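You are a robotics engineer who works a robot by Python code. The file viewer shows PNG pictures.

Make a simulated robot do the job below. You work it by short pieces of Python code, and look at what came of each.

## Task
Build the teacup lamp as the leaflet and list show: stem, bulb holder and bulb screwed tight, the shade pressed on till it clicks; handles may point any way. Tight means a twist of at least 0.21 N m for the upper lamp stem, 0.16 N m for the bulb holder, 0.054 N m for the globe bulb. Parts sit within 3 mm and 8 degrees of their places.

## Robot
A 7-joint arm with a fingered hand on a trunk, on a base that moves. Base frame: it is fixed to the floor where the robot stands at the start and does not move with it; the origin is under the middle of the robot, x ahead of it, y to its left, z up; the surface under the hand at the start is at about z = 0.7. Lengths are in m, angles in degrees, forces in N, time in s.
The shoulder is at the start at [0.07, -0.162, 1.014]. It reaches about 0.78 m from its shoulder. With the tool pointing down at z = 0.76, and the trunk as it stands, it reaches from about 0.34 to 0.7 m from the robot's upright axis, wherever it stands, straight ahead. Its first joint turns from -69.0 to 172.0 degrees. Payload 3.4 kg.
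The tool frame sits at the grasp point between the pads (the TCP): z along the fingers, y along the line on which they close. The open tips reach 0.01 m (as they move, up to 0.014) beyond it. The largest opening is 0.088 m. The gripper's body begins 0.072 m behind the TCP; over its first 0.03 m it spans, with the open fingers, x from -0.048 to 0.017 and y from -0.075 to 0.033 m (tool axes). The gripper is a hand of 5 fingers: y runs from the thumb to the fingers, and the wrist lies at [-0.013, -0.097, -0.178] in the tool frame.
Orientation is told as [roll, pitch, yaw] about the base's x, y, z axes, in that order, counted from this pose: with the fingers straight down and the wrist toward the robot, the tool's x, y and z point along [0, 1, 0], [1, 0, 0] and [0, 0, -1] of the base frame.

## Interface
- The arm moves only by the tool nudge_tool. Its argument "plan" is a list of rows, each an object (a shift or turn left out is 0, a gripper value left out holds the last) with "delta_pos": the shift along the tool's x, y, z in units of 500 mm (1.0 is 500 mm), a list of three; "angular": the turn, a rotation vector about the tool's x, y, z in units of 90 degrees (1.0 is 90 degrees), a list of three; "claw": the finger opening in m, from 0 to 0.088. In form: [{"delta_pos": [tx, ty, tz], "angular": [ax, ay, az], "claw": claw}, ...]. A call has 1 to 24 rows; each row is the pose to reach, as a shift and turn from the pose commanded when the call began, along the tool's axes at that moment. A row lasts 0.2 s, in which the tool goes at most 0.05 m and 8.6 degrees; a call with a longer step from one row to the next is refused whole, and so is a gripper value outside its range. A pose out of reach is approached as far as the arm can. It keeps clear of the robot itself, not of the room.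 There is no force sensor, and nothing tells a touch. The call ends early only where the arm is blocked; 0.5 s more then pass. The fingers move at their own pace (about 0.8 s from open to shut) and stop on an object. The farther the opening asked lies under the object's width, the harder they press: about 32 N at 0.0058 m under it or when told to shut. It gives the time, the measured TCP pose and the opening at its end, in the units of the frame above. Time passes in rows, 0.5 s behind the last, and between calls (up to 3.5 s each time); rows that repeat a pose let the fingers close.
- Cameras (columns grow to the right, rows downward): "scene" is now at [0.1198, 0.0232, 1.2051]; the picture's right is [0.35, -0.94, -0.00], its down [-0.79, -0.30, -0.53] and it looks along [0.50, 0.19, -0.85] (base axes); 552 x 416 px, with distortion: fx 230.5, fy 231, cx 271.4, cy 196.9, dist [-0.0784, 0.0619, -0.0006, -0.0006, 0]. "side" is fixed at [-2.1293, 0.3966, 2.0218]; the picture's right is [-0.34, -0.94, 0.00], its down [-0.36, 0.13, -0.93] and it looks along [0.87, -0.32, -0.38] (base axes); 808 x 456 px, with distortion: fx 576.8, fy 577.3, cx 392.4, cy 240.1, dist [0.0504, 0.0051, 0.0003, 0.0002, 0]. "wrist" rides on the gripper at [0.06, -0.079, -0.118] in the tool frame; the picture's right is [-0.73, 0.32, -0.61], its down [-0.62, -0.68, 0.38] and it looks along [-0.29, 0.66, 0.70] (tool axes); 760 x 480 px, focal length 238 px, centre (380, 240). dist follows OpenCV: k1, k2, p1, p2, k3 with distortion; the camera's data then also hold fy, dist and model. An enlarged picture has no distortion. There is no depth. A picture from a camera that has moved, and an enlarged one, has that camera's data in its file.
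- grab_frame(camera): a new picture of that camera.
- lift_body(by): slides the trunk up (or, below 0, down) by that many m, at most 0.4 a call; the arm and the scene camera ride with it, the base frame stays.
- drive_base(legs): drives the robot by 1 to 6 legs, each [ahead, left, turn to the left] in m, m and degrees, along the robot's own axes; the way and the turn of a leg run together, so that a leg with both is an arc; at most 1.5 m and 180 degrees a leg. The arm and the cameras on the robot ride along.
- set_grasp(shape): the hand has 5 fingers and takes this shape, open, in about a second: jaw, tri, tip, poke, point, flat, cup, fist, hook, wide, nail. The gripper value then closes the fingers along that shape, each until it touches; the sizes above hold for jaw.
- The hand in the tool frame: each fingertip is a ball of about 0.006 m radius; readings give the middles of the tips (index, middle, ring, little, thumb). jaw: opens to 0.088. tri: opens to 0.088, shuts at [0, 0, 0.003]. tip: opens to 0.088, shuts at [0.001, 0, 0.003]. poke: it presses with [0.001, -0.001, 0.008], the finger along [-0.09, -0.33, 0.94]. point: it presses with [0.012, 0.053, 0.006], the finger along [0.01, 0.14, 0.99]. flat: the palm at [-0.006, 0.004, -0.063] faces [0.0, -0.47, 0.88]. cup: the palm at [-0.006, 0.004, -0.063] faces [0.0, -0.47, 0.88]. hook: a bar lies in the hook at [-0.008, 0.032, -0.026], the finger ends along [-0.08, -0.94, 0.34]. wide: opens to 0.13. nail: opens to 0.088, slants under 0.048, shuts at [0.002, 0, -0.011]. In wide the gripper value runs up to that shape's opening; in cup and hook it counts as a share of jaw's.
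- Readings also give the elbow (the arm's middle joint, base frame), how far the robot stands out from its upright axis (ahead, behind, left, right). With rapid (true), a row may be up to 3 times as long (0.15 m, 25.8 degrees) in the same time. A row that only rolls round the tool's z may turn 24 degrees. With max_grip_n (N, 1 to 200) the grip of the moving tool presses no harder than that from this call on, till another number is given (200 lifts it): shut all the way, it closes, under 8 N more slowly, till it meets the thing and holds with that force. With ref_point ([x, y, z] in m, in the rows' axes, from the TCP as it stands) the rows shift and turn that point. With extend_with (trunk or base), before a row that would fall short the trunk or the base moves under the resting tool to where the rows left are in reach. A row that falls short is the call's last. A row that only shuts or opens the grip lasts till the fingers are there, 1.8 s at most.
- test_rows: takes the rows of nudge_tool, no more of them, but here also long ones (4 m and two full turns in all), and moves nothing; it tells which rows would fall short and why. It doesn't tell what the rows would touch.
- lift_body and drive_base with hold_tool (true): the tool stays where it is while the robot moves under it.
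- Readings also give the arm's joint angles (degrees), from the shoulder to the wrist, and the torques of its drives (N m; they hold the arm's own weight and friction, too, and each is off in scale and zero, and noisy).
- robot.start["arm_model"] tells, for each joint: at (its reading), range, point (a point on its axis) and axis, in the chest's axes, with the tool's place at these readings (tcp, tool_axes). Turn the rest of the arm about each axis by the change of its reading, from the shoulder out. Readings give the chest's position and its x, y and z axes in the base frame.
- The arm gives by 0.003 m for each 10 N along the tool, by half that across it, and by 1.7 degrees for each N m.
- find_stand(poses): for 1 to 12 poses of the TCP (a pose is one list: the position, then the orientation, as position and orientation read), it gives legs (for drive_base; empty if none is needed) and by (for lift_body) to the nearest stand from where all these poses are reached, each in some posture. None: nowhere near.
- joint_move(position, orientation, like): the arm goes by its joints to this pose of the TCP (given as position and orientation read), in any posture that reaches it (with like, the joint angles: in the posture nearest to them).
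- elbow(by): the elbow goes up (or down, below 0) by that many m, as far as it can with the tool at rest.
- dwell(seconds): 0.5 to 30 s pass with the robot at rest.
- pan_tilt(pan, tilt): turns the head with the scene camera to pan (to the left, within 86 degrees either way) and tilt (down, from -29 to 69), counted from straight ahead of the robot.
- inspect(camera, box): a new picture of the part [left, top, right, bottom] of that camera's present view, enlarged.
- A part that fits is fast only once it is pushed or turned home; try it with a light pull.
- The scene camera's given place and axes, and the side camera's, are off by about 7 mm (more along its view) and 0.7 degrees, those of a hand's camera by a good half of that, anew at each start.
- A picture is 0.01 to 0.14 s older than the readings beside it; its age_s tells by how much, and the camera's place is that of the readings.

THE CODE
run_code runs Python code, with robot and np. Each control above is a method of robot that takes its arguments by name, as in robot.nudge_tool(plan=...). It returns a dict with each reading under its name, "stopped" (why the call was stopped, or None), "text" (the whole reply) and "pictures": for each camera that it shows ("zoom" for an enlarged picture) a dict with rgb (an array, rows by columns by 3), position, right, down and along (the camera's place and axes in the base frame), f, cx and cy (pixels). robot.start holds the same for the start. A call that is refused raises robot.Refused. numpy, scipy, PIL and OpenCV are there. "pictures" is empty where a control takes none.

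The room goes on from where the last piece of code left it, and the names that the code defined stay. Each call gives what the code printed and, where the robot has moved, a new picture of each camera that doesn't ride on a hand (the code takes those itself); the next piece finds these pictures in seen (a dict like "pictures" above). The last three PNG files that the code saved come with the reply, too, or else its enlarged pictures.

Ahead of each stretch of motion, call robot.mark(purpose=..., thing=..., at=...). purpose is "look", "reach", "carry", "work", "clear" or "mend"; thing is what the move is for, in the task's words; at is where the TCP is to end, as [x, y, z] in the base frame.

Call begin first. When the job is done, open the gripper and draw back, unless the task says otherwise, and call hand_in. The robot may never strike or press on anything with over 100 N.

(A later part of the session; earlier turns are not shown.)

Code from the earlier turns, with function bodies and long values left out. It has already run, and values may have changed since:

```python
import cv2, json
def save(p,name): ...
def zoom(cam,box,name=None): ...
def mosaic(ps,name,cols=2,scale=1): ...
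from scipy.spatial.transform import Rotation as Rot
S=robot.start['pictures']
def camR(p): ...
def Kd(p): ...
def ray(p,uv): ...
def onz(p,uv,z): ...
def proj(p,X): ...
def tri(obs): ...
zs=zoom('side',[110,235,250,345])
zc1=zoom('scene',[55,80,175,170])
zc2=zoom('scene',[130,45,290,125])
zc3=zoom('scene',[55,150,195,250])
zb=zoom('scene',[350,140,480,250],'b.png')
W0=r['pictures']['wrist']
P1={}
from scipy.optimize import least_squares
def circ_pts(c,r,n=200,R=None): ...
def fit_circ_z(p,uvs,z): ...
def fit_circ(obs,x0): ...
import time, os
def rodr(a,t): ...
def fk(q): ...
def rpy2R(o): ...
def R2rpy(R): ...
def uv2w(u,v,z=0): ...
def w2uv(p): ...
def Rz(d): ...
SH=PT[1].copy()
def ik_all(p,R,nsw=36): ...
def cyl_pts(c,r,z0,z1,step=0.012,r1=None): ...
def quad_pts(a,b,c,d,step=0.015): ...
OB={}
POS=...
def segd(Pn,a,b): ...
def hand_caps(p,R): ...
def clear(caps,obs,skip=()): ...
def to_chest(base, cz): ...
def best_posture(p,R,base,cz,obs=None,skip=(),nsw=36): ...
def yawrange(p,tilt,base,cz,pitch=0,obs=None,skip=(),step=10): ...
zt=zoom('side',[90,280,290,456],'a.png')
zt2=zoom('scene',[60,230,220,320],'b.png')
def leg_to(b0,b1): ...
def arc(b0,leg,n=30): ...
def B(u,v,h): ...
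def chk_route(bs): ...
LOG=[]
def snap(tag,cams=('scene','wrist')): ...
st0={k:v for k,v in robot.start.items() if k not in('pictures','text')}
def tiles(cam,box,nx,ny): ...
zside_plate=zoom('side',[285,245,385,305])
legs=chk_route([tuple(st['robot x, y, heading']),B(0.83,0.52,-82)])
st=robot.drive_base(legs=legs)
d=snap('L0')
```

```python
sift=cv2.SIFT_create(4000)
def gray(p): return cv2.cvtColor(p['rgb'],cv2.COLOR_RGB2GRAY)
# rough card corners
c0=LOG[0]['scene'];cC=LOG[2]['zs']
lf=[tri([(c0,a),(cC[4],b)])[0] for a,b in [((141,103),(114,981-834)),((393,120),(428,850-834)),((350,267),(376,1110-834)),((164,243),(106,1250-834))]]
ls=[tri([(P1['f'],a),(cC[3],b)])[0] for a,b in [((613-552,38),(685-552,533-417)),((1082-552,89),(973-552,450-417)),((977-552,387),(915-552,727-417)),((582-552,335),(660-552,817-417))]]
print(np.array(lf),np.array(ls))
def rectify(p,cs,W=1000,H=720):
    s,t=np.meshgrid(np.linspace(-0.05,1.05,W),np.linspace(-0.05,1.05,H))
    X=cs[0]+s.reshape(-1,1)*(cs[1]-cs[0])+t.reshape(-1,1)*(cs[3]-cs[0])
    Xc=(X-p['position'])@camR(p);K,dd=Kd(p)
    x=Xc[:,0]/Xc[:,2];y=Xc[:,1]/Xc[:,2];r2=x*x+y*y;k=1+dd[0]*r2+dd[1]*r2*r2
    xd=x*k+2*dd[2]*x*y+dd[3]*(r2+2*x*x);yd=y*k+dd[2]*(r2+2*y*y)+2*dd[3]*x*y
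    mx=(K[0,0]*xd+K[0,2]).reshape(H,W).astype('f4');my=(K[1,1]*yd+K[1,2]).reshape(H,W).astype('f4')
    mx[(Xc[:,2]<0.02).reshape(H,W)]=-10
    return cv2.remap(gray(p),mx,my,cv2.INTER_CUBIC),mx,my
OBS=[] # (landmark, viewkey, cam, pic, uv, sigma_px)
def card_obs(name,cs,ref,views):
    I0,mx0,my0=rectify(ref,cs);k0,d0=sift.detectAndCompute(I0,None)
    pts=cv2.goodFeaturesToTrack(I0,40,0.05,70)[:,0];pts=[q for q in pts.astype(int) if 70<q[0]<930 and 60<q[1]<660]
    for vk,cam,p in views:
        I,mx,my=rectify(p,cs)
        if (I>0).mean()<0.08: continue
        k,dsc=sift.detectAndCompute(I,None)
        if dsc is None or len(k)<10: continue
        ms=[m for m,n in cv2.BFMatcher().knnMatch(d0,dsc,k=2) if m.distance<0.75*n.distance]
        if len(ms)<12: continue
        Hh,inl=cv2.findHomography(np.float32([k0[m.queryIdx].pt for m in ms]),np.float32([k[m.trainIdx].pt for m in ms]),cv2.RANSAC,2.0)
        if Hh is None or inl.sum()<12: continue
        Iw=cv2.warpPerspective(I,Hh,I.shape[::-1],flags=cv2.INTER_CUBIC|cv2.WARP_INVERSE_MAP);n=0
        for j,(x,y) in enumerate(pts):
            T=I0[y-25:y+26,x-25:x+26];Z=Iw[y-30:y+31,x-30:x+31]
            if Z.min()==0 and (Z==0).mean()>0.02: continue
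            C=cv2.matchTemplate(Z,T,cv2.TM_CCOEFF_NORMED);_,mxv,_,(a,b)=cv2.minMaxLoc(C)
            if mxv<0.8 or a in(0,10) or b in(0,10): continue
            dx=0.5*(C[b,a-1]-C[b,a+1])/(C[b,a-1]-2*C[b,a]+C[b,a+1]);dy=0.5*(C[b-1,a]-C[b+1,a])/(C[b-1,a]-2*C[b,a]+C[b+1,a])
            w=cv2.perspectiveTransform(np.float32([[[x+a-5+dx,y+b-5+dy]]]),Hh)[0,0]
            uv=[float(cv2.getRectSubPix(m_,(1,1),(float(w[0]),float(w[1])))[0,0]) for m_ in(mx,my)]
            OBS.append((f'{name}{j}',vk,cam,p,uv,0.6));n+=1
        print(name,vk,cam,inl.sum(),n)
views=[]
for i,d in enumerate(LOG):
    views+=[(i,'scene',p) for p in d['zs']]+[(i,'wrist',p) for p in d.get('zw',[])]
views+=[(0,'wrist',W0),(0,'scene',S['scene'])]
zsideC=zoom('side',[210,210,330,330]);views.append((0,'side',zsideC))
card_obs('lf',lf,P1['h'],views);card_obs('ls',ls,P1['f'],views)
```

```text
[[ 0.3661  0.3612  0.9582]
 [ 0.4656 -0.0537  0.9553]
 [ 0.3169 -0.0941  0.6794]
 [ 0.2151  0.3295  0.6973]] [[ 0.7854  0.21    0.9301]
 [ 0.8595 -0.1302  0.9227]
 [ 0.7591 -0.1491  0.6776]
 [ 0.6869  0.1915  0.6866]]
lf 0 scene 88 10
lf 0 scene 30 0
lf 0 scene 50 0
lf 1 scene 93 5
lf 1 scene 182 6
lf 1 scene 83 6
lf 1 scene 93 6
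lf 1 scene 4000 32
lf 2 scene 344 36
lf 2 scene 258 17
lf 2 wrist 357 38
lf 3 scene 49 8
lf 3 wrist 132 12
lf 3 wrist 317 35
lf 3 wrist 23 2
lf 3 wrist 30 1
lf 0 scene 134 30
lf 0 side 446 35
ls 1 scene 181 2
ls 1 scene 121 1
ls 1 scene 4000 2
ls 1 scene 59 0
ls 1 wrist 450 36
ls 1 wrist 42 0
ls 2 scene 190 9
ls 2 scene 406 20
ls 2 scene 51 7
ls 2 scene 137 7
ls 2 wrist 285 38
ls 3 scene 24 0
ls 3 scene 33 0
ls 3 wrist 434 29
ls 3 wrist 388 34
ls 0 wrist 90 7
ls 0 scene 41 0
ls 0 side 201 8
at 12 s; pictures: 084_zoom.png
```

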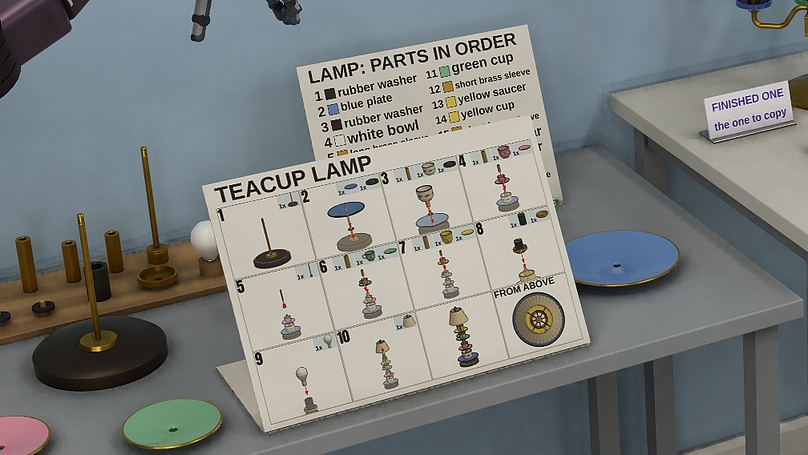

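```python
def blob(p,uv,rad,dark=True):
    g=p['rgb'].astype(float).max(2) if dark else -p['rgb'].astype(float).max(2)
    x,y=uv
    for it in range(3):
        x0,y0=int(round(x)),int(round(y));R_=int(rad*1.5)+2
        if x0-R_<0 or y0-R_<0 or x0+R_>=g.shape[1] or y0+R_>=g.shape[0]: return uv
        Z=g[y0-R_:y0+R_+1,x0-R_:x0+R_+1];yy,xx=np.mgrid[-R_:R_+1,-R_:R_+1];rr=np.hypot(xx,yy)
        lo=np.percentile(Z[rr<rad*0.6],60);hi=np.percentile(Z[(rr>rad*1.15)&(rr<rad*1.5)],30)
        m=(Z<(lo+hi)/2)&(rr<rad*1.35)
        n,lab=cv2.connectedComponents(m.astype('u1'))
        if n<2: return uv
        k=np.bincount(lab[(rr<rad*0.7)&m]).argmax() if ((rr<rad*0.7)&m).any() else 1
        m=lab==k;x=x0+xx[m].mean();y=y0+yy[m].mean()
    return (x,y)
L0=LOG[3]['zs']
man=[(0,zc2,dict(s1=(106,204),sL=(152,189),s3=(215,214),s4=(270,218),holder=(211,268))),(0,zc3,dict(psau=(129,147),gsau=(337,261))),(0,zb,dict(plate=(200,242))),
(1,P1['a'],dict(s1=(311,112),sL=(376,101),s3=(455,127),s4=(526,135),holder=(452,209))),(1,P1['e'],dict(psau=(152,186),gsau=(357,305))),(1,P1['d'],dict(plate=(305,289))),
(2,cC[0],dict(s1=(181,81),sL=(246,40),s3=(305,38),s4=(365,17),holder=(368,97))),(2,cC[2],dict(psau=(145,244),gsau=(401,216))),
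(3,L0[0],dict(s1=(118,241),sL=(166,151),s3=(215,98),s4=(258,33),holder=(323,132))),(3,L0[3],dict(psau=(195,291),gsau=(357,110))),(3,L0[4],dict(plate=(351,178),ysau=(158,292)))]
OBS=[o for o in OBS if o[0][:2] in('lf','ls')]
for vk,p,dd in man:
    for n,uv in dd.items():
        rad={'holder':11,'psau':7,'gsau':7,'plate':6,'ysau':6}.get(n,6)
        u2=blob(p,uv,rad) if n not in('s1','sL','s3','s4') else uv
        OBS.append((n,vk,'scene',p,u2,0.7 if u2 is not uv else 1.0))
OBS.append(('plate',0,'wrist',W0,blob(W0,(101,285),7),0.5))
p=LOG[1]['zw'][1];OBS.append(('plate',1,'wrist',p,blob(p,(326,305),8),0.7));OBS.append(('ysau',1,'wrist',p,blob(p,(81,65),10),0.7))
p=LOG[2]['wrist']
for n,uv in dict(psau=(56,236),gsau=(196,258)).items(): OBS.append((n,2,'wrist',p,blob(p,uv,4),0.4))
p=LOG[3]['wrist'];OBS.append(('gsau',3,'wrist',p,blob(p,(139,382),4),0.4))
for n,uv in dict(s1=(309,182),sL=(356,157),s3=(406,161),s4=(453,151),holder=(436,187),psau=(330,386),gsau=(519,367)).items(): OBS.append((n,0,'side',zs,uv,1.0))
OBS.append(('plate',0,'side',zside_plate,(339,265),1.0))
CAL={c:np.zeros(6) for c in('scene','wrist','side')}
def fix(p,cam,cal=None,dv=None):
    x=CAL[cam] if cal is None else cal
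    if dv is not None: x=x+dv
    R=camR(p);u_,_,v_=np.linalg.svd(R);R=u_@v_
    R2=R@Rot.from_rotvec(x[:3]).as_matrix();q=dict(p);q['position']=np.array(p['position'])+R@x[3:];q['right'],q['down'],q['along']=R2.T
    return q
def run_ba(OBS,verbose=True):
    from collections import defaultdict
    from scipy.sparse import lil_matrix
    byl=defaultdict(list)
    for o in OBS: byl[o[0]].append(o)
    names=[n for n,v in byl.items() if len({(o[1],o[2]) for o in v})>=2]
    ob=[o for n in names for o in byl[n]];li={n:i for i,n in enumerate(names)}
    X0=np.array([tri([(fix(o[3],o[2]),o[4]) for o in byl[n]])[0] for n in names])
    vk=sorted({(str(o[1]),o[2]) for o in ob if o[2]!='side'});vi={k:i for i,k in enumerate(vk)}
    ci={'scene':0,'wrist':1,'side':2}
    C=np.array([o[3]['position'] for o in ob]);RR=[]
    for o in ob:
        u_,_,v_=np.linalg.svd(camR(o[3]));RR.append(u_@v_)
    RR=np.array(RR)
    N=np.array([cv2.undistortPoints(np.array([[o[4]]],float),*Kd(o[3]))[0,0] for o in ob]);Fs=np.array([o[3]['f']/o[5] for o in ob])
    L=np.array([li[o[0]] for o in ob]);Ci=np.array([ci[o[2]] for o in ob]);V=np.array([vi.get((str(o[1]),o[2]),len(vk)) for o in ob])
    sc=np.array([[.012]*3+[.007]*3,[.007]*3+[.004]*3,[.012]*3+[.01]*3]);sv=np.array([.001]*3+[.0004]*3)
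    def f(x):
        cal=x[:18].reshape(3,6);dv=np.vstack([x[18:18+6*len(vk)].reshape(-1,6),np.zeros(6)]);X=x[18+6*len(vk):].reshape(-1,3)
        e=cal[Ci]+dv[V];Xc=np.einsum('nij,ni->nj',RR,X[L]-C)-e[:,3:];Xc=Rot.from_rotvec(-e[:,:3]).apply(Xc)
        r=(Xc[:,:2]/Xc[:,2:]-N)*Fs[:,None]
        r=r/np.sqrt(np.sqrt(1+(r**2).sum(1,keepdims=True)/4))
        return np.r_[r.ravel(),(cal/sc).ravel(),(dv[:-1]/sv).ravel()]
    x0=np.r_[CAL['scene'],CAL['wrist'],CAL['side'],np.zeros(6*len(vk)),X0.ravel()]
    s=least_squares(f,x0,x_scale=1e-3,method='lm',max_nfev=30000)
    cov=np.linalg.inv(s.jac.T@s.jac);sd=np.sqrt(np.diag(cov))
    for c,i in ci.items():
        CAL[c]=s.x[6*i:6*i+6]
        if verbose: print(c,'rot deg',np.degrees(CAL[c][:3]).round(2),'mm',(CAL[c][3:]*1e3).round(1),'sd',np.degrees(sd[6*i:6*i+3]).round(2),(sd[6*i+3:6*i+6]*1e3).round(1),'rms',np.sqrt((s.fun[:2*len(ob)].reshape(-1,2)[Ci==i]**2).mean()).round(2))
    dv=s.x[18:18+6*len(vk)].reshape(-1,6)
    if verbose:
        for k,e in zip(vk,dv): print(k,np.degrees(e[:3]).round(2),(e[3:]*1e3).round(1))
    return dict(zip(names,s.x[18+6*len(vk):].reshape(-1,3))),dict(zip(vk,dv))
t=time.time();LM,DV=run_ba(OBS);print(time.time()-t)
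for n,X in LM.items():
    if n[:2] not in('lf','ls'): print(n,X)
```

```text
scene rot deg [ 0.53  0.61 -0.14] mm [ 3.7 -2.  -1.8] sd [0.06 0.05 0.06] [1.  1.9 2.8] rms 0.31
wrist rot deg [ 0.1   0.21 -0.24] mm [ 2.6 -2.8  5.6] sd [0.06 0.05 0.07] [2.1 1.5 2.4] rms 0.1
side rot deg [ 0.06 -0.5  -0.2 ] mm [ 2.1 -3.1 -0.8] sd [0.06 0.07 0.06] [3.5 4.2 3.3] rms 0.23
('0', 'scene') [ 0.01 -0.01 -0.  ] [ 0.1  0.2 -0. ]
('0', 'wrist') [ 0.03 -0.01 -0.  ] [ 0.  -0.1 -0.2]
('1', 'scene') [-0.   -0.02 -0.02] [-0.2 -0.3  0.3]
('1', 'wrist') [-0.05  0.01 -0.02] [0.2 0.2 0. ]
('2', 'scene') [-0. -0.  0.] [0.  0.1 0. ]
('2', 'wrist') [ 0.08 -0.04  0.  ] [-0.1 -0.2 -0. ]
('3', 'scene') [0.   0.03 0.02] [ 0.1  0.  -0.3]
('3', 'wrist') [-0.05  0.04  0.01] [-0.  -0.   0.2]
5.546050786972046
s1 [0.6828 0.6277 0.7681]
sL [0.6947 0.5729 0.7878]
s3 [0.707  0.5182 0.7677]
s4 [0.719  0.4641 0.7681]
holder [0.6424 0.4876 0.7573]
psau [0.2884 0.6078 0.7072]
gsau [0.264  0.4163 0.7073]
plate [ 0.5183 -0.1781  0.7075]
ysau [0.5743 0.0436 0.7075]
at 12 s; pictures: none, as the robot has not moved
```

```python
def F(p): return fix(p,'scene')
def FW(p): return fix(p,'wrist')
def FS(p): return fix(p,'side')
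def samp(img,uv):
    return cv2.remap(img,uv[...,0].astype('f4'),uv[...,1].astype('f4'),cv2.INTER_LINEAR,borderMode=cv2.BORDER_REPLICATE)
def edge_pts(p,X,w,mode='edge',keep=None,thr=4):
    """find edge points near the projected closed curve X. mode: edge|gold|in_dark|in_bright"""
    uv=proj(p,X);t=np.roll(uv,-1,0)-np.roll(uv,1,0);n=np.c_[t[:,1],-t[:,0]];n/=np.linalg.norm(n,axis=1)[:,None]+1e-9
    if ((uv-uv.mean(0))*n).sum()<0: n=-n
    s=np.arange(-w,w+.01,0.5);G=uv[:,None]+n[:,None]*s[None,:,None]
    img=cv2.GaussianBlur(p['rgb'].astype('f4'),(0,0),0.7);V=samp(img,G)
    if mode=='gold':
        g=np.minimum(V[...,0],V[...,1]*1.25)-V[...,2]*1.3-np.abs(V[...,0]-1.25*V[...,1]);g=np.clip(g,0,None)
        g=(g>np.maximum(0.3*g.max(1,keepdims=True),8))*1.0;sc=g.sum(1)*3;off=(g*s).sum(1)/(g.sum(1)+1e-9)
    else:
        D=(V[:,2:]-V[:,:-2]);s2=s[1:-1]
        g={'edge':np.linalg.norm(D,axis=2),'in_dark':D.sum(2)/1.7,'in_bright':-D.sum(2)/1.7}[mode]
        k=np.clip(g.argmax(1),1,len(s2)-2);i=np.arange(len(k));a,b,c=g[i,k-1],g[i,k],g[i,k+1]
        off=s2[k]+np.clip(0.5*(a-c)/(a-2*b+c-1e-9),-1,1)*0.5;sc=b
    E=uv+n*off[:,None];h,w_=img.shape[:2]
    ok=(sc>thr)&(uv[:,0]>w)&(uv[:,0]<w_-w)&(uv[:,1]>w)&(uv[:,1]<h-w)
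    if keep is not None: ok&=keep
    return E[ok]
def rays(p,uvs):
    K,d=Kd(p);n=cv2.undistortPoints(np.array(uvs,float).reshape(-1,1,2),K,d)[:,0]
    v=np.c_[n,np.ones(len(n))]@camR(p).T;return np.array(p['position']),v/np.linalg.norm(v,axis=1)[:,None]
def tiltR(a,b): return Rot.from_rotvec([a,b,0]).as_matrix()
def circ_res(p,E,c,r,nrm=np.array([0,0,1.])):
    o,v=rays(p,E);t=((c-o)@nrm)/(v@nrm);X=o+v*t[:,None];d=X-c;dn=np.linalg.norm(d,axis=1)
    Y=c+d/dn[:,None]*r;T=np.cross(nrm,d/dn[:,None]);m=np.cross(T,v);m/=np.linalg.norm(m,axis=1)[:,None]
    return np.abs(((Y-o)*m).sum(1))*np.sign(dn-r)/np.abs(t)*p['f']
def cfit(ps,x0,mode='edge',ws=(8,4,3),free=(0,1,2,3),n=120,keepf=None,thr=4):
    x=np.array(list(x0)+[0,0][:6-len(x0)],float);free=list(free)
    for w in ws:
        Rr=tiltR(x[4],x[5]);X=circ_pts(x[:3],x[3],n,Rr)
        Es=[edge_pts(p,X,w,mode,keepf(p,X,x) if keepf else None,thr) for p in ps]
        def f(y):
            z=x.copy();z[free]=y;return np.concatenate([circ_res(p,E,z[:3],z[3],tiltR(z[4],z[5])[:,2]) for p,E in zip(ps,Es) if len(E)])
        s=least_squares(f,x[free],loss='cauchy',f_scale=0.6,x_scale=1e-3);x[free]=s.x
    cfit.Es=Es;cfit.err=(float(np.median(np.abs(s.fun))),len(s.fun))
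    return x
def draw(p,curves=(),pts=(),sc=1,crop=None):
    im=p['rgb'].copy()
    if sc!=1: im=cv2.resize(im,None,fx=sc,fy=sc,interpolation=cv2.INTER_CUBIC)
    cols=[(0,255,0),(255,0,255),(0,255,255),(255,60,60),(255,255,0)]
    for i,X in enumerate(curves):
        for u in (proj(p,X)+.5)*sc-.5:
            if 0<=u[0]<im.shape[1] and 0<=u[1]<im.shape[0]: im[int(u[1]+.5)%im.shape[0],int(u[0]+.5)%im.shape[1]]=cols[i%5]
    for X in pts:
        u=(proj(p,X)[0]+.5)*sc-.5;cv2.drawMarker(im,(int(u[0]+.5),int(u[1]+.5)),(255,0,0),cv2.MARKER_CROSS,7,1)
    if crop is not None:
        u=(proj(p,crop[0])[0]*sc).astype(int);h=crop[1];im=np.pad(im,((h,h),(h,h),(0,0)))[max(u[1],0):u[1]+2*h,max(u[0],0):u[0]+2*h]
    return im
G={}
G['psau']=cfit([F(zc3),F(P1['e']),F(cC[2]),F(L0[3])],list(LM['psau'][:2])+[0.716,0.057],'gold',(12,7,5));print('psau',G['psau'],cfit.err)
G['gsau']=cfit([F(zc3),F(P1['e']),F(cC[2]),F(L0[3])],list(LM['gsau'][:2])+[0.716,0.057],'gold',(12,7,5));print('gsau',G['gsau'],cfit.err)
G['plate']=cfit([F(zb),F(P1['d']),F(L0[4]),FW(W0),FW(LOG[1]['zw'][1]),FS(zside_plate)],list(LM['plate'][:2])+[0.72,0.086],'gold',(12,7,5));print('plate',G['plate'],cfit.err)
X=tri([(F(L0[2]),(160,212)),(F(cC[0]),(113,216)),(F(P1['a']),(130,197))])[0]
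G['bowl']=cfit([F(zc1),F(P1['a']),F(cC[0]),F(L0[2])],list(X)+[0.043],'gold',(12,7,6));print('bowl',G['bowl'],cfit.err)
X=tri([(F(L0[2]),(366,297)),(F(cC[0]),(212,331)),(F(P1['a']),(92,340))])[0]
G['pcup']=cfit([F(zc1),F(P1['a']),F(cC[0]),F(L0[2])],list(X)+[0.029],'gold',(12,7,6));print('pcup',G['pcup'],cfit.err)
for n,a,b,c in [('w1',(237,332),(229,191),(293,232)),('w2',(281,257),(290,168),(364,240))]:
    X=tri([(F(L0[0]),a),(F(cC[0]),b),(F(P1['a']),c)])[0]
    far=lambda p,X,x:((X-x[:3])@(x[:3]-p['position']))>0
    G[n]=cfit([F(L0[0]),F(cC[0]),F(P1['a'])],list(X)+[0.014],'in_dark',(5,3,2),keepf=far);print(n,X,G[n],cfit.err)
print('pegs',tri([(F(L0[0]),(237,327)),(F(cC[0]),(230,183)),(F(P1['a']),(291,225))]),tri([(F(L0[0]),(281,252)),(F(cC[0]),(291,159)),(F(P1['a']),(362,233))]))
print('stem',tri([(F(L0[5]),(826-552,928-834)),(F(cC[0]),(486,100)),(F(P1['a']),(259,240)),(F(zc1),(362,29))]))
print('ustem',tri([(F(L0[1]),(675-552,101)),(F(cC[1]),(704-552,60)),(F(P1['b']),(774-552,37)),(F(zc2),(305,99))]))
X=tri([(F(L0[5]),(773-552,1057-834)),(F(cC[0]),(434,273)),(F(P1['g']),(252,641-417))])[0]
G['flange']=cfit([F(L0[5]),F(cC[0]),F(P1['g'])],list(X)+[0.022],'in_bright',(5,3,2));print('flange',G['flange'],cfit.err)
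print('board corner',tri([(F(L0[0]),(38,301)),(F(cC[0]),(114,120))]),tri([(F(L0[2]),(263,154)),(F(cC[0]),(208,251)),(F(P1['a']),(230,278))]))
print('table corner',tri([(F(LOG[2]['scene']),(305,265)),(F(zt2),(107,187)),(FS(zt),(281,194))]))
print('bowl hole',onz(F(L0[2]),(166,238),0.707),'pcup hole',onz(F(L0[2]),(361,313),0.707))
ims=[draw(F(L0[3]),[circ_pts(G[k][:3],G[k][3]) for k in('psau','gsau')]),draw(F(L0[2]),[circ_pts(G[k][:3],G[k][3]) for k in('bowl','pcup','w1','flange')]),draw(F(cC[0]),[circ_pts(G[k][:3],G[k][3],60) for k in('bowl','pcup','w1','w2','flange')]),draw(FS(zside_plate),[circ_pts(G['plate'][:3],G['plate'][3])])]
mosaic(ims,'a.png')
```

```text
psau [0.2889 0.6077 0.7163 0.0559 0.     0.    ] (0.34893254810524704, 467)
gsau [0.2644 0.4161 0.7164 0.0562 0.     0.    ] (0.2325903382058951, 434)
plate [ 0.5191 -0.1779  0.7195  0.0854  0.      0.    ] (0.42114620395415264, 443)
bowl [0.5679 0.7119 0.7625 0.0401 0.     0.    ] (0.2565739833223669, 480)
pcup [0.4576 0.6689 0.7501 0.0273 0.     0.    ] (0.23185810832325254, 480)
w1 [0.6044 0.6102 0.7228] [0.6047 0.6103 0.7239 0.014  0.     0.    ] (0.31488426176567064, 180)
w2 [0.6169 0.5563 0.7222] [0.6167 0.5565 0.7239 0.0139 0.     0.    ] (0.233955066113746, 180)
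pegs (array([0.6049, 0.6097, 0.7305]), [0.0005418693394450427, 0.0004371705850703356, 0.00014720305673292776]) (array([0.6174, 0.5561, 0.7304]), [0.000368021175288507, 0.00044621186336659237, 0.00024405666809454554])
stem (array([0.4819, 0.4909, 0.9029]), [0.00018930120945824817, 0.00023718680228014611, 0.0004374337652319072, 0.0005206436875890452])
ustem (array([0.7315, 0.4087, 0.8795]), [0.0004225371126661532, 0.00033045780295106624, 0.0005339731655865093, 0.0004529976813411567])
flange [0.4815 0.4909 0.7318 0.0221 0.     0.    ] (0.37105574971750194, 321)
board corner (array([0.714 , 0.674 , 0.7087]), [0.0001751693980549843, 0.00017516939805506577]) (array([0.5575, 0.6394, 0.7114]), [0.00027394861271234054, 0.0011710980186170976, 0.001285697867369451])
table corner (array([0.1127, 0.6862, 0.6966]), [0.006604260173193154, 0.004273693906636374, 0.0059435023490056645])
bowl hole [0.5677 0.7121 0.707 ] pcup hole [0.4575 0.6689 0.707 ]
at 12 s; pictures: a.png
```

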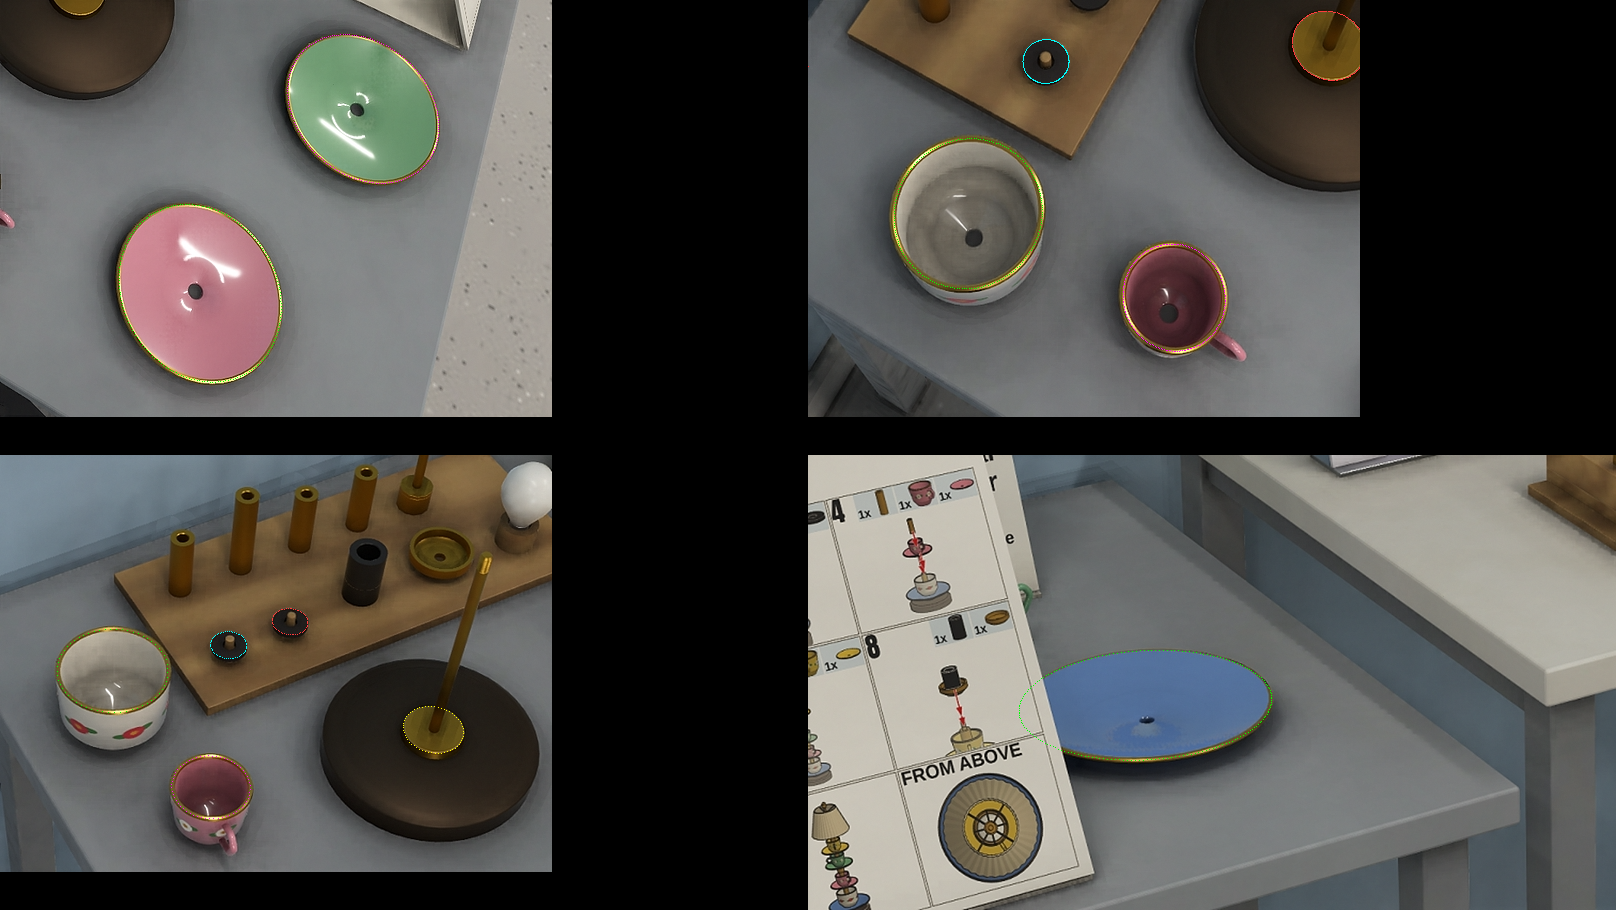

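```python
POS.update(lamp=[0.4817,0.4909],w1=[0.6047,0.6102],w2=[0.6169,0.5564],bowl=list(G['bowl'][:2]),pcup=list(G['pcup'][:2]),psau=list(G['psau'][:2]),gsau=list(G['gsau'][:2]),plate=list(G['plate'][:2]),ustem=[0.7315,0.4087])
for k in('s1','sL','s3','s4','holder','ysau'): POS[k]=list(LM[k][:2])
def T2(a,b): return tri([(F(a[0]),a[1]),(F(b[0]),b[1])])
print('collar hole',tri([(F(L0[0]),(372,74)),(F(cC[0]),(440,101)),(F(P1['b']),(759-552,266))]))
print('bulb',tri([(F(L0[1]),(804-552,204)),(F(cC[1]),(780-552,217)),(F(P1['b']),(843-552,242))]))
print('ycup',tri([(F(L0[1]),(810-552,87)),(F(cC[1]),(845-552,163)),(F(P1['b']),(1002-552,225))]))
print('gcup',tri([(F(L0[4]),(155,941-834)),(F(cC[5]),(965-552,896-834)),(F(P1['d']),(801-552,505-417))]))
print('finial top',tri([(F(L0[4]),(112,1176-834)),(F(cC[5]),(756-552,982-834)),(F(P1['c']),(178,604-417))]))
print('shade rim',tri([(F(L0[4]),(106,1197-834)),(F(cC[5]),(745-552,1005-834)),(F(P1['c']),(181,628-417))]))
lf=[tri([(F(c0),a),(F(cC[4]),b)])[0] for a,b in [((141,103),(114,981-834)),((393,120),(428,850-834)),((350,267),(376,1110-834)),((164,243),(106,1250-834))]]
ls=[tri([(F(P1['f']),a),(F(cC[3]),b)])[0] for a,b in [((613-552,38),(685-552,533-417)),((1082-552,89),(973-552,450-417)),((977-552,387),(915-552,727-417)),((582-552,335),(660-552,817-417))]]
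print(np.array(lf),np.array(ls))
def show(s=None):
    s=s or st
    print('t',s['time'],'pos',s['position'],'rpy',s['orientation'],'w',s['grip_width'],'q',s['joint angles'],'elbow',s['elbow'],'chest z',s['chest position'][2],'stopped',s['stopped'])
robot.mark(purpose='reach',thing='rubber washer',at=POS['w1']+[0.724])
st=robot.lift_body(by=-0.12);show()
st=robot.set_grasp(shape='tri');print(st['text'])
```

```text
collar hole (array([0.6617, 0.4122, 0.7172]), [0.0006066793115370874, 0.0007433974273162451, 0.00045098811809107407])
bulb (array([0.6697, 0.3425, 0.765 ]), [0.0007789993326165175, 0.0008399982489061246, 0.00042638249319664807])
ycup (array([0.737 , 0.2476, 0.749 ]), [0.0009994720012589978, 0.0006156576364858726, 0.00046381650094566215])
gcup (array([ 0.6727, -0.0913,  0.7492]), [0.0006592858353932204, 0.00021772813935952616, 0.000544434167180311])
finial top (array([0.5478, 0.2165, 0.825 ]), [0.00038517375987850717, 0.00043842483372561267, 0.0001592550273363554])
shade rim (array([0.5467, 0.2151, 0.8021]), [0.00015789350283478785, 0.0007322333002860513, 0.0006375940575547394])
[[ 0.3676  0.348   0.968 ]
 [ 0.4588 -0.0574  0.9747]
 [ 0.3145 -0.0962  0.7079]
 [ 0.22    0.3156  0.71  ]] [[ 0.7844  0.1978  0.9483]
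 [ 0.8515 -0.1363  0.9483]
 [ 0.7543 -0.1562  0.7069]
 [ 0.6884  0.1779  0.707 ]]
t 14.5 pos [0.2222, 0.2898, 1.0911] rpy [0.0, 0.0, -68.8] w 0.0875 q [71.5, 61.2, -48.9, 92.6, 65.8, -81.2, 24.0] elbow [0.0182, 0.5573, 1.1659] chest z 1.1984 stopped None
time: 15.4
position: [0.2213, 0.289, 1.0888]
orientation: [0.0, 0.0, -68.8]
grip_width: 0.0865
shape: tri
fingertips: [[0.0065, 0.0485, 0.0024], [-0.0066, 0.0495, 0.0033], [-0.0208, -0.0058, -0.0437], [-0.0305, -0.0077, -0.0473], [0.0, -0.0499, 0.0007]]
joint angles: [71.5, 61.3, -48.9, 92.6, 65.9, -81.2, 24.0]
joint torques: [12.83, 1.65, 4.56, 0.33, -0.14, 0.49, 0.19]
elbow: [0.0182, 0.5573, 1.1659]
trunk travel left (down, up): [-0.682, 0.258]
robot x, y, heading: [0.328, 0.9309, -68.8]
stands out: [0.623, 0.261, 0.261, 0.496]
chest position: [0.3259, 0.9289, 1.1985]
chest axes: [[0.3614, -0.9324, -0.0007], [0.9324, 0.3614, 0.0022], [-0.0018, -0.0015, 1.0]]
head pan, tilt: [20.6, 57.7]
at 15 s; pictures: scene, side
```

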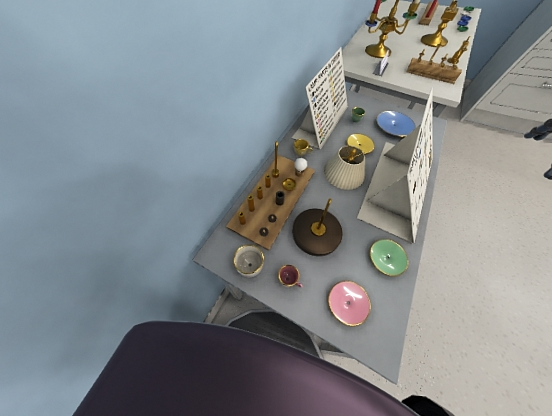

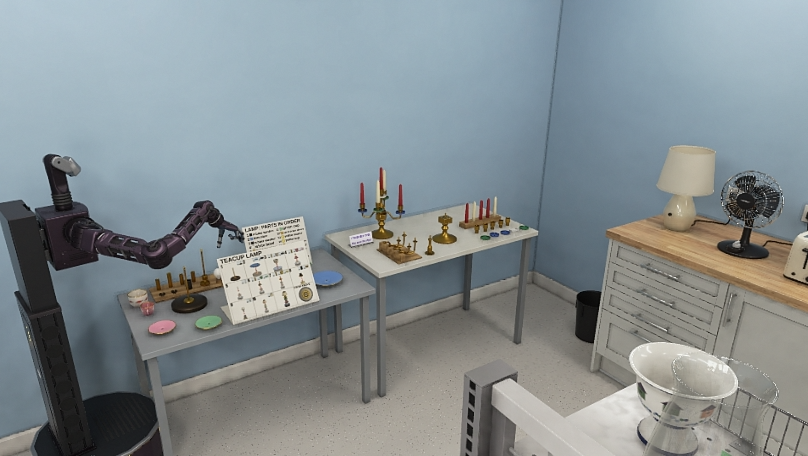

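```python
from scipy.spatial.transform import Slerp
def cur(s=None):
    s=s or st;return np.array(s['position'],float),rpy2R(s['orientation'])
CMD={'p':None,'R':None,'claw':0.088}
def asR(o): o=np.array(o,float);return o if o.shape==(3,3) else rpy2R(o)
def plan_path(p0,R0_,c0,wps,v=0.04,w=7.0,blend=0.03,nmin=2,ease=2.0,vend=None):
    """wps: list of (p,R|rpy|None,claw|None). returns list of (p,R,claw) rows"""
    P=[np.array(p0,float)];Rs=[R0_];Cs=[c0]
    for wp in wps:
        P.append(np.array(wp[0],float));Rs.append(Rs[-1] if len(wp)<2 or wp[1] is None else asR(wp[1]));Cs.append(Cs[-1] if len(wp)<3 or wp[2] is None else wp[2])
    P=np.array(P);rot=Rot.from_matrix(np.array(Rs))
    vs=[(wp[3] if len(wp)>3 and wp[3] else v) for wp in wps]
    seg=[max(np.linalg.norm(P[i+1]-P[i])/vs[i],np.degrees((rot[i].inv()*rot[i+1]).magnitude())/w,1e-3) for i in range(len(wps))]
    T=np.r_[0,np.cumsum(seg)];sl=Slerp(T,rot)
    n=max(nmin,int(np.ceil(T[-1]+ease)));tt=np.arange(1,n+1.)
    # box-filtered constant-rate motion: eases both ends and rounds the corners
    Tm=n-ease if n-ease>0.2 else n;e=n-Tm
    rows=[]
    for t in tt:
        ss=np.clip((t-np.linspace(0,e,21))/Tm,0,1)*T[-1]
        p=np.array([np.interp(ss,T,P[:,k]).mean() for k in range(3)]);R=sl(ss).mean().as_matrix()
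        rows.append((p,R,float(np.interp(ss.mean(),T,Cs))))
    return rows
def send(rows,base=None,claws=True,**kw):
    global st
    p0,R0_=base if base is not None else cur()
    nchunk=int(np.ceil(len(rows)/24));size=int(np.ceil(len(rows)/nchunk))
    for i in range(0,len(rows),size):
        ch=rows[i:i+size];plan=[]
        for p,R,c in ch:
            row={'delta_pos':[float(x) for x in R0_.T@(p-p0)/0.5],'angular':[float(x) for x in Rot.from_matrix(R0_.T@R).as_rotvec()/(np.pi/2)]}
            if claws and c is not None: row['claw']=float(c)
            plan.append(row)
        st=robot.nudge_tool(plan=plan,**kw)
        p0,R0_=ch[-1][0],ch[-1][1]
        CMD['p'],CMD['R']=p0,R0_
        if claws and ch[-1][2] is not None: CMD['claw']=ch[-1][2]
        if st['stopped']: print('STOPPED',st['text']);return False
    return True
def go(wps,usecmd=False,v=0.04,w=7.0,ease=2.0,nmin=2,quiet=False,**kw):
    b=(CMD['p'],CMD['R']) if usecmd else cur()
    rows=plan_path(b[0],b[1],CMD['claw'],wps,v,w,ease=ease,nmin=nmin)
    hasclaw=any(len(x)>2 and x[2] is not None for x in wps)
    ok=send(rows,b,claws=hasclaw,**kw)
    if not quiet:
        show();p,R=cur();print('  rows',len(rows),'err mm',((p-rows[-1][0])*1e3).round(1),'deg',np.degrees(Rot.from_matrix(R@rows[-1][1].T).as_rotvec()).round(2))
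    return ok
def basepose(): return tuple(st['robot x, y, heading']),st['chest position'][2]
def build_obs():
    OB.clear()
    OB['leaflet']=quad_pts(lf[3],lf[2],lf[1],lf[0]);OB['list']=quad_pts(ls[3],ls[2],ls[1],ls[0])
    OB['leafback']=np.vstack([quad_pts(uv2w(u,0.28,0.705),uv2w(u,0.44,0.705),uv2w(u,0.41,0.76),uv2w(u,0.36,0.86)) for u in(0.16,-0.06)])
    OB['wall']=quad_pts(uv2w(1.3,0.875,0.7),uv2w(-0.5,0.875,0.7),uv2w(-0.5,0.875,1.5),uv2w(1.3,0.875,1.5),0.04)
    for k in ['s1','s3','s4']: OB[k]=cyl_pts(POS[k],0.009,0.71,0.768)
    OB['sL']=cyl_pts(POS['sL'],0.009,0.71,0.788);OB['ustem']=cyl_pts(POS['ustem'],0.005,0.71,0.88,0.006)
    OB['holder']=cyl_pts(POS['holder'],0.016,0.71,0.758);OB['bulb']=cyl_pts(POS['bulb'],0.024,0.72,0.79);OB['collar']=cyl_pts(POS['collar'],0.027,0.71,0.73)
    OB['bowl']=cyl_pts(POS['bowl'],0.043,0.70,0.765)
    for k in('pcup','ycup','gcup'): OB[k]=cyl_pts(POS[k],0.03,0.70,0.752)
    OB['shade']=np.vstack([cyl_pts(POS['shade'],0.085,0.7,0.803,r1=0.045),cyl_pts(POS['shade'],0.01,0.8,0.828)])
    OB['lamp']=np.vstack([cyl_pts(POS['lamp'],0.082,0.7,0.728),cyl_pts(POS['lamp'],0.004,0.73,0.904,0.006)])
POS.update(collar=[0.6617,0.4122],bulb=[0.6697,0.3425],ycup=[0.737,0.2476],gcup=[0.6727,-0.0913],shade=[0.5472,0.216])
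build_obs()
def check(wps,skip=(),start=None,base=None,cz=None,every=2,**kw):
    b,c_=basepose();base=base or b;cz=cz or c_
    p0,R0_=start or cur();rows=plan_path(p0,R0_,0,wps,**kw);c,Rc=to_chest(base,cz)
    for i in list(range(0,len(rows)-1,every))+[len(rows)-1]:
        p,R,_=rows[i];h=clear(hand_caps(p,R),OB,skip);cl=[]
        for q,E,W,m in ik_all(Rc.T@(p-c),Rc.T@R,48):
            if q[1]>np.radians(88) or q[5]>0.2 or q[2]>0.9 or abs(q[6])>2.2: continue
            Ew=c+Rc@E;cl.append((Ew[2],m,clear([(c+Rc@SH,Ew,0.055),(Ew,c+Rc@W,0.048)],OB,skip)))
        if not cl: print(i,p,'NO IK');continue
        wv=min(cl,key=lambda x:x[2][0]);bv=max(cl,key=lambda x:x[1])
        print(i,p.round(3),'hand %.3f %s'%h[:2],'| best margin %.0f ez %.2f clr %.3f %s'%(bv[1],bv[0],*bv[2][:2]),'| worst ez %.2f clr %.3f %s'%(wv[0],*wv[2][:2]))
wA=[([0.50,0.52,1.0],[25,0,-80],0.05)]
check(wA+[(POS['w1']+[0.80],[25,0,-90],0.046),(POS['w1']+[0.724],)])
go(wA)
d=snap('A');save(d['wrist'],'a.png')
```

```text
0 [0.229 0.295 1.086] hand 0.220 leaflet | best margin 26 ez 1.27 clr 0.304 leaflet | worst ez 1.31 clr 0.304 leaflet
2 [0.279 0.337 1.07 ] hand 0.180 leaflet | best margin 23 ez 1.25 clr 0.275 leaflet | worst ez 1.30 clr 0.275 leaflet
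4 [0.336 0.384 1.052] hand 0.145 leaflet | best margin 25 ez 1.26 clr 0.252 leaflet | worst ez 1.31 clr 0.252 leaflet
6 [0.394 0.432 1.034] hand 0.128 leaflet | best margin 19 ez 1.29 clr 0.243 leaflet | worst ez 1.35 clr 0.243 leaflet
8 [0.451 0.48  1.016] hand 0.136 leaflet | best margin 13 ez 1.29 clr 0.250 leaflet | worst ez 1.17 clr 0.248 leaflet
10 [0.5034 0.523  0.9875] NO IK
12 [0.5381 0.5528 0.9272] NO IK
14 [0.571 0.581 0.864] hand 0.058 lamp | best margin 2 ez 0.91 clr 0.165 lamp | worst ez 0.92 clr 0.165 lamp
16 [0.6   0.606 0.799] hand 0.085 bowl | best margin 11 ez 0.90 clr 0.139 bowl | worst ez 0.90 clr 0.137 pcup
18 [0.605 0.61  0.734] hand 0.027 bowl | best margin 17 ez 0.90 clr 0.077 bowl | worst ez 0.94 clr 0.077 bowl
19 [0.605 0.61  0.724] hand 0.020 bowl | best margin 17 ez 0.90 clr 0.067 bowl | worst ez 0.94 clr 0.067 bowl
t 18.4 pos [0.4996, 0.5189, 1.0015] rpy [25.2, -0.2, -80.0] w 0.0484 q [96.4, 33.4, -106.9, 132.2, 39.7, -73.6, 130.4] elbow [0.1652, 0.5001, 1.2208] chest z 1.1994 stopped None
  rows 12 err mm [-0.4 -1.1  1.5] deg [-0.16 -0.23  0.  ]
at 18 s; pictures: scene, side, a.png
```

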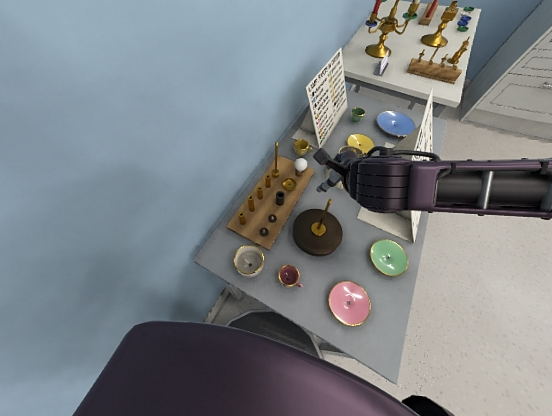

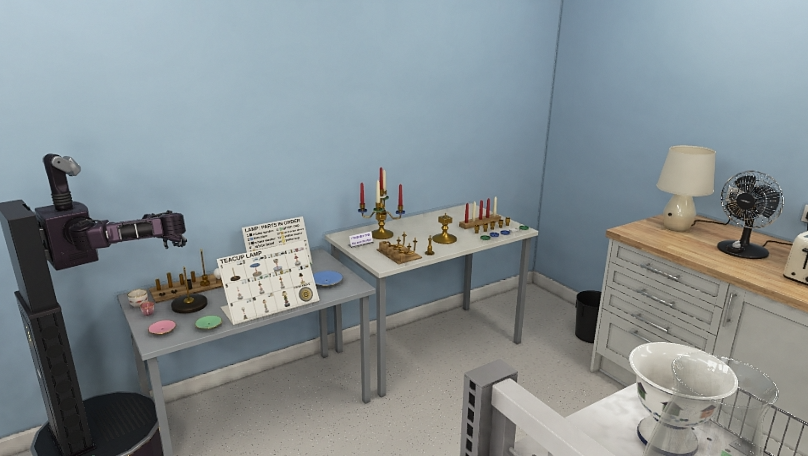

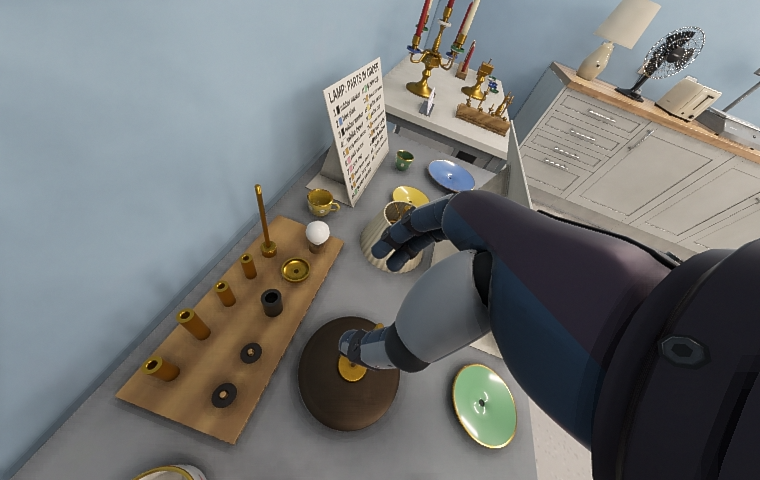

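```python
def zat(cam,X,half=None,full=None):
    """6x enlarged picture centred on world point X"""
    p=fix(full or robot.grab_frame(camera=cam)['pictures'][cam],cam);u=proj(p,X)[0]
    H,W=p['rgb'].shape[:2];hw=half or W/12;hh=hw*H/W
    x0=int(np.clip(u[0]-hw,0,W-2*hw));y0=int(np.clip(u[1]-hh,0,H-2*hh))
    return zoom(cam,[x0,y0,int(x0+2*hw),int(y0+2*hh)])
def add_circle_obs(name,vk,cam,p,c,r,mode='edge',ws=(6,3,2),sig=0.5,keepf=None):
    pf=fix(p,cam);x=cfit([pf],list(c)+[r],mode,ws,free=(0,1,3),keepf=keepf)
    if cfit.err[1]<40: return None
    uv=proj(pf,x[:3])[0];OBS.append((name,vk,cam,p,uv,sig));return x,cfit.err
zA={k:zat('wrist',X,full=d['wrist']) for k,X in dict(w=[0.61,0.583,0.724],s1=[0.688,0.6,0.775],s3=[0.68,0.49,0.76],gs=LM['gsau'],pl=[0.55,-0.07,0.71]).items()}
mosaic([draw(FW(p),pts=[LM[k] for k in LM if k[:2] not in('lf','ls')]+[G['w1'][:3],G['w2'][:3]]) for p in zA.values()],'a.png',scale=0.8)
def check(wps,skip=(),start=None,base=None,cz=None,every=2,**kw):
    b,c_=basepose();base=base or b;cz=cz or c_
    p0,R0_=start or cur();rows=plan_path(p0,R0_,0,wps,**kw);c,Rc=to_chest(base,cz)
    for i in list(range(0,len(rows)-1,every))+[len(rows)-1]:
        p,R,_=rows[i];h=clear(hand_caps(p,R),OB,skip);cl=[]
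        for q,E,W,m in ik_all(Rc.T@(p-c),Rc.T@R,48):
            if q[1]>np.radians(88) or q[5]>0.2 or q[2]>0.9 or q[4]<-1.2: continue
            Ew=c+Rc@E;cl.append((Ew[2],m,clear([(c+Rc@SH,Ew,0.055),(Ew,c+Rc@W,0.048)],OB,skip),np.degrees(q).round().astype(int)))
        if not cl: print(i,p,'NO IK');continue
        wv=min(cl,key=lambda x:x[2][0]);bv=max(cl,key=lambda x:x[1])
        print(i,p.round(3),'hand %.3f %s'%h[:2],'| margin %.0f ez %.2f clr %.3f %s'%(bv[1],bv[0],*bv[2][:2]),bv[3],'| worst ez %.2f clr %.3f %s'%(wv[0],*wv[2][:2]))
def testp(wps,**kw):
    b=cur();rows=plan_path(b[0],b[1],0,wps,**kw);rows=[rows[int(i)] for i in np.linspace(0,len(rows)-1,min(24,len(rows)))]
    plan=[{'delta_pos':[float(x) for x in b[1].T@(p-b[0])/0.5],'angular':[float(x) for x in Rot.from_matrix(b[1].T@R).as_rotvec()/(np.pi/2)]} for p,R,c in rows]
    print(robot.test_rows(plan=plan)['text'])
wB=[([0.59,0.60,0.95],[25,0,-50],0.046),(POS['w1']+[0.79],[25,0,-45])]
check(wB+[(POS['w1']+[0.724],)],skip=());testp(wB+[(POS['w1']+[0.724],)])
```

```text
0 [0.505 0.524 0.998] hand 0.137 lamp | margin 12 ez 1.31 clr 0.235 lamp [ 116   23 -131  132   36  -57  150] | worst ez 1.36 clr 0.235 lamp
2 [0.542 0.557 0.978] hand 0.115 lamp | margin 16 ez 1.29 clr 0.215 lamp [ 110   19 -128  128   32  -53  144] | worst ez 1.11 clr 0.215 lamp
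4 [0.581 0.592 0.95 ] hand 0.111 lamp | margin 22 ez 1.23 clr 0.189 lamp [  98   17 -120  122   31  -50  127] | worst ez 1.01 clr 0.178 lamp
6 [0.596 0.604 0.883] hand 0.087 lamp | margin 30 ez 1.14 clr 0.135 lamp [  81   17 -115  114   24  -49  115] | worst ez 0.97 clr 0.133 lamp
8 [0.603 0.609 0.804] hand 0.075 lamp | margin 37 ez 1.06 clr 0.086 lamp [  65   16 -110  101   17  -43  104] | worst ez 1.06 clr 0.086 lamp
10 [0.605 0.61  0.734] hand 0.053 lamp | margin 39 ez 0.97 clr 0.075 lamp [ 41  16 -90  87  16 -39  77] | worst ez 1.10 clr 0.068 lamp
11 [0.605 0.61  0.724] hand 0.043 lamp | margin 38 ez 0.97 clr 0.075 lamp [ 40  15 -90  85  16 -37  77] | worst ez 1.09 clr 0.068 lamp
every row is in reach
fingertips at the last pose, as now bent (base frame): [[0.632, 0.597, 0.725], [0.623, 0.589, 0.719], [0.574, 0.59, 0.758], [0.565, 0.583, 0.759], [0.584, 0.636, 0.722]]
at 18 s; pictures: scene, side, a.png
```

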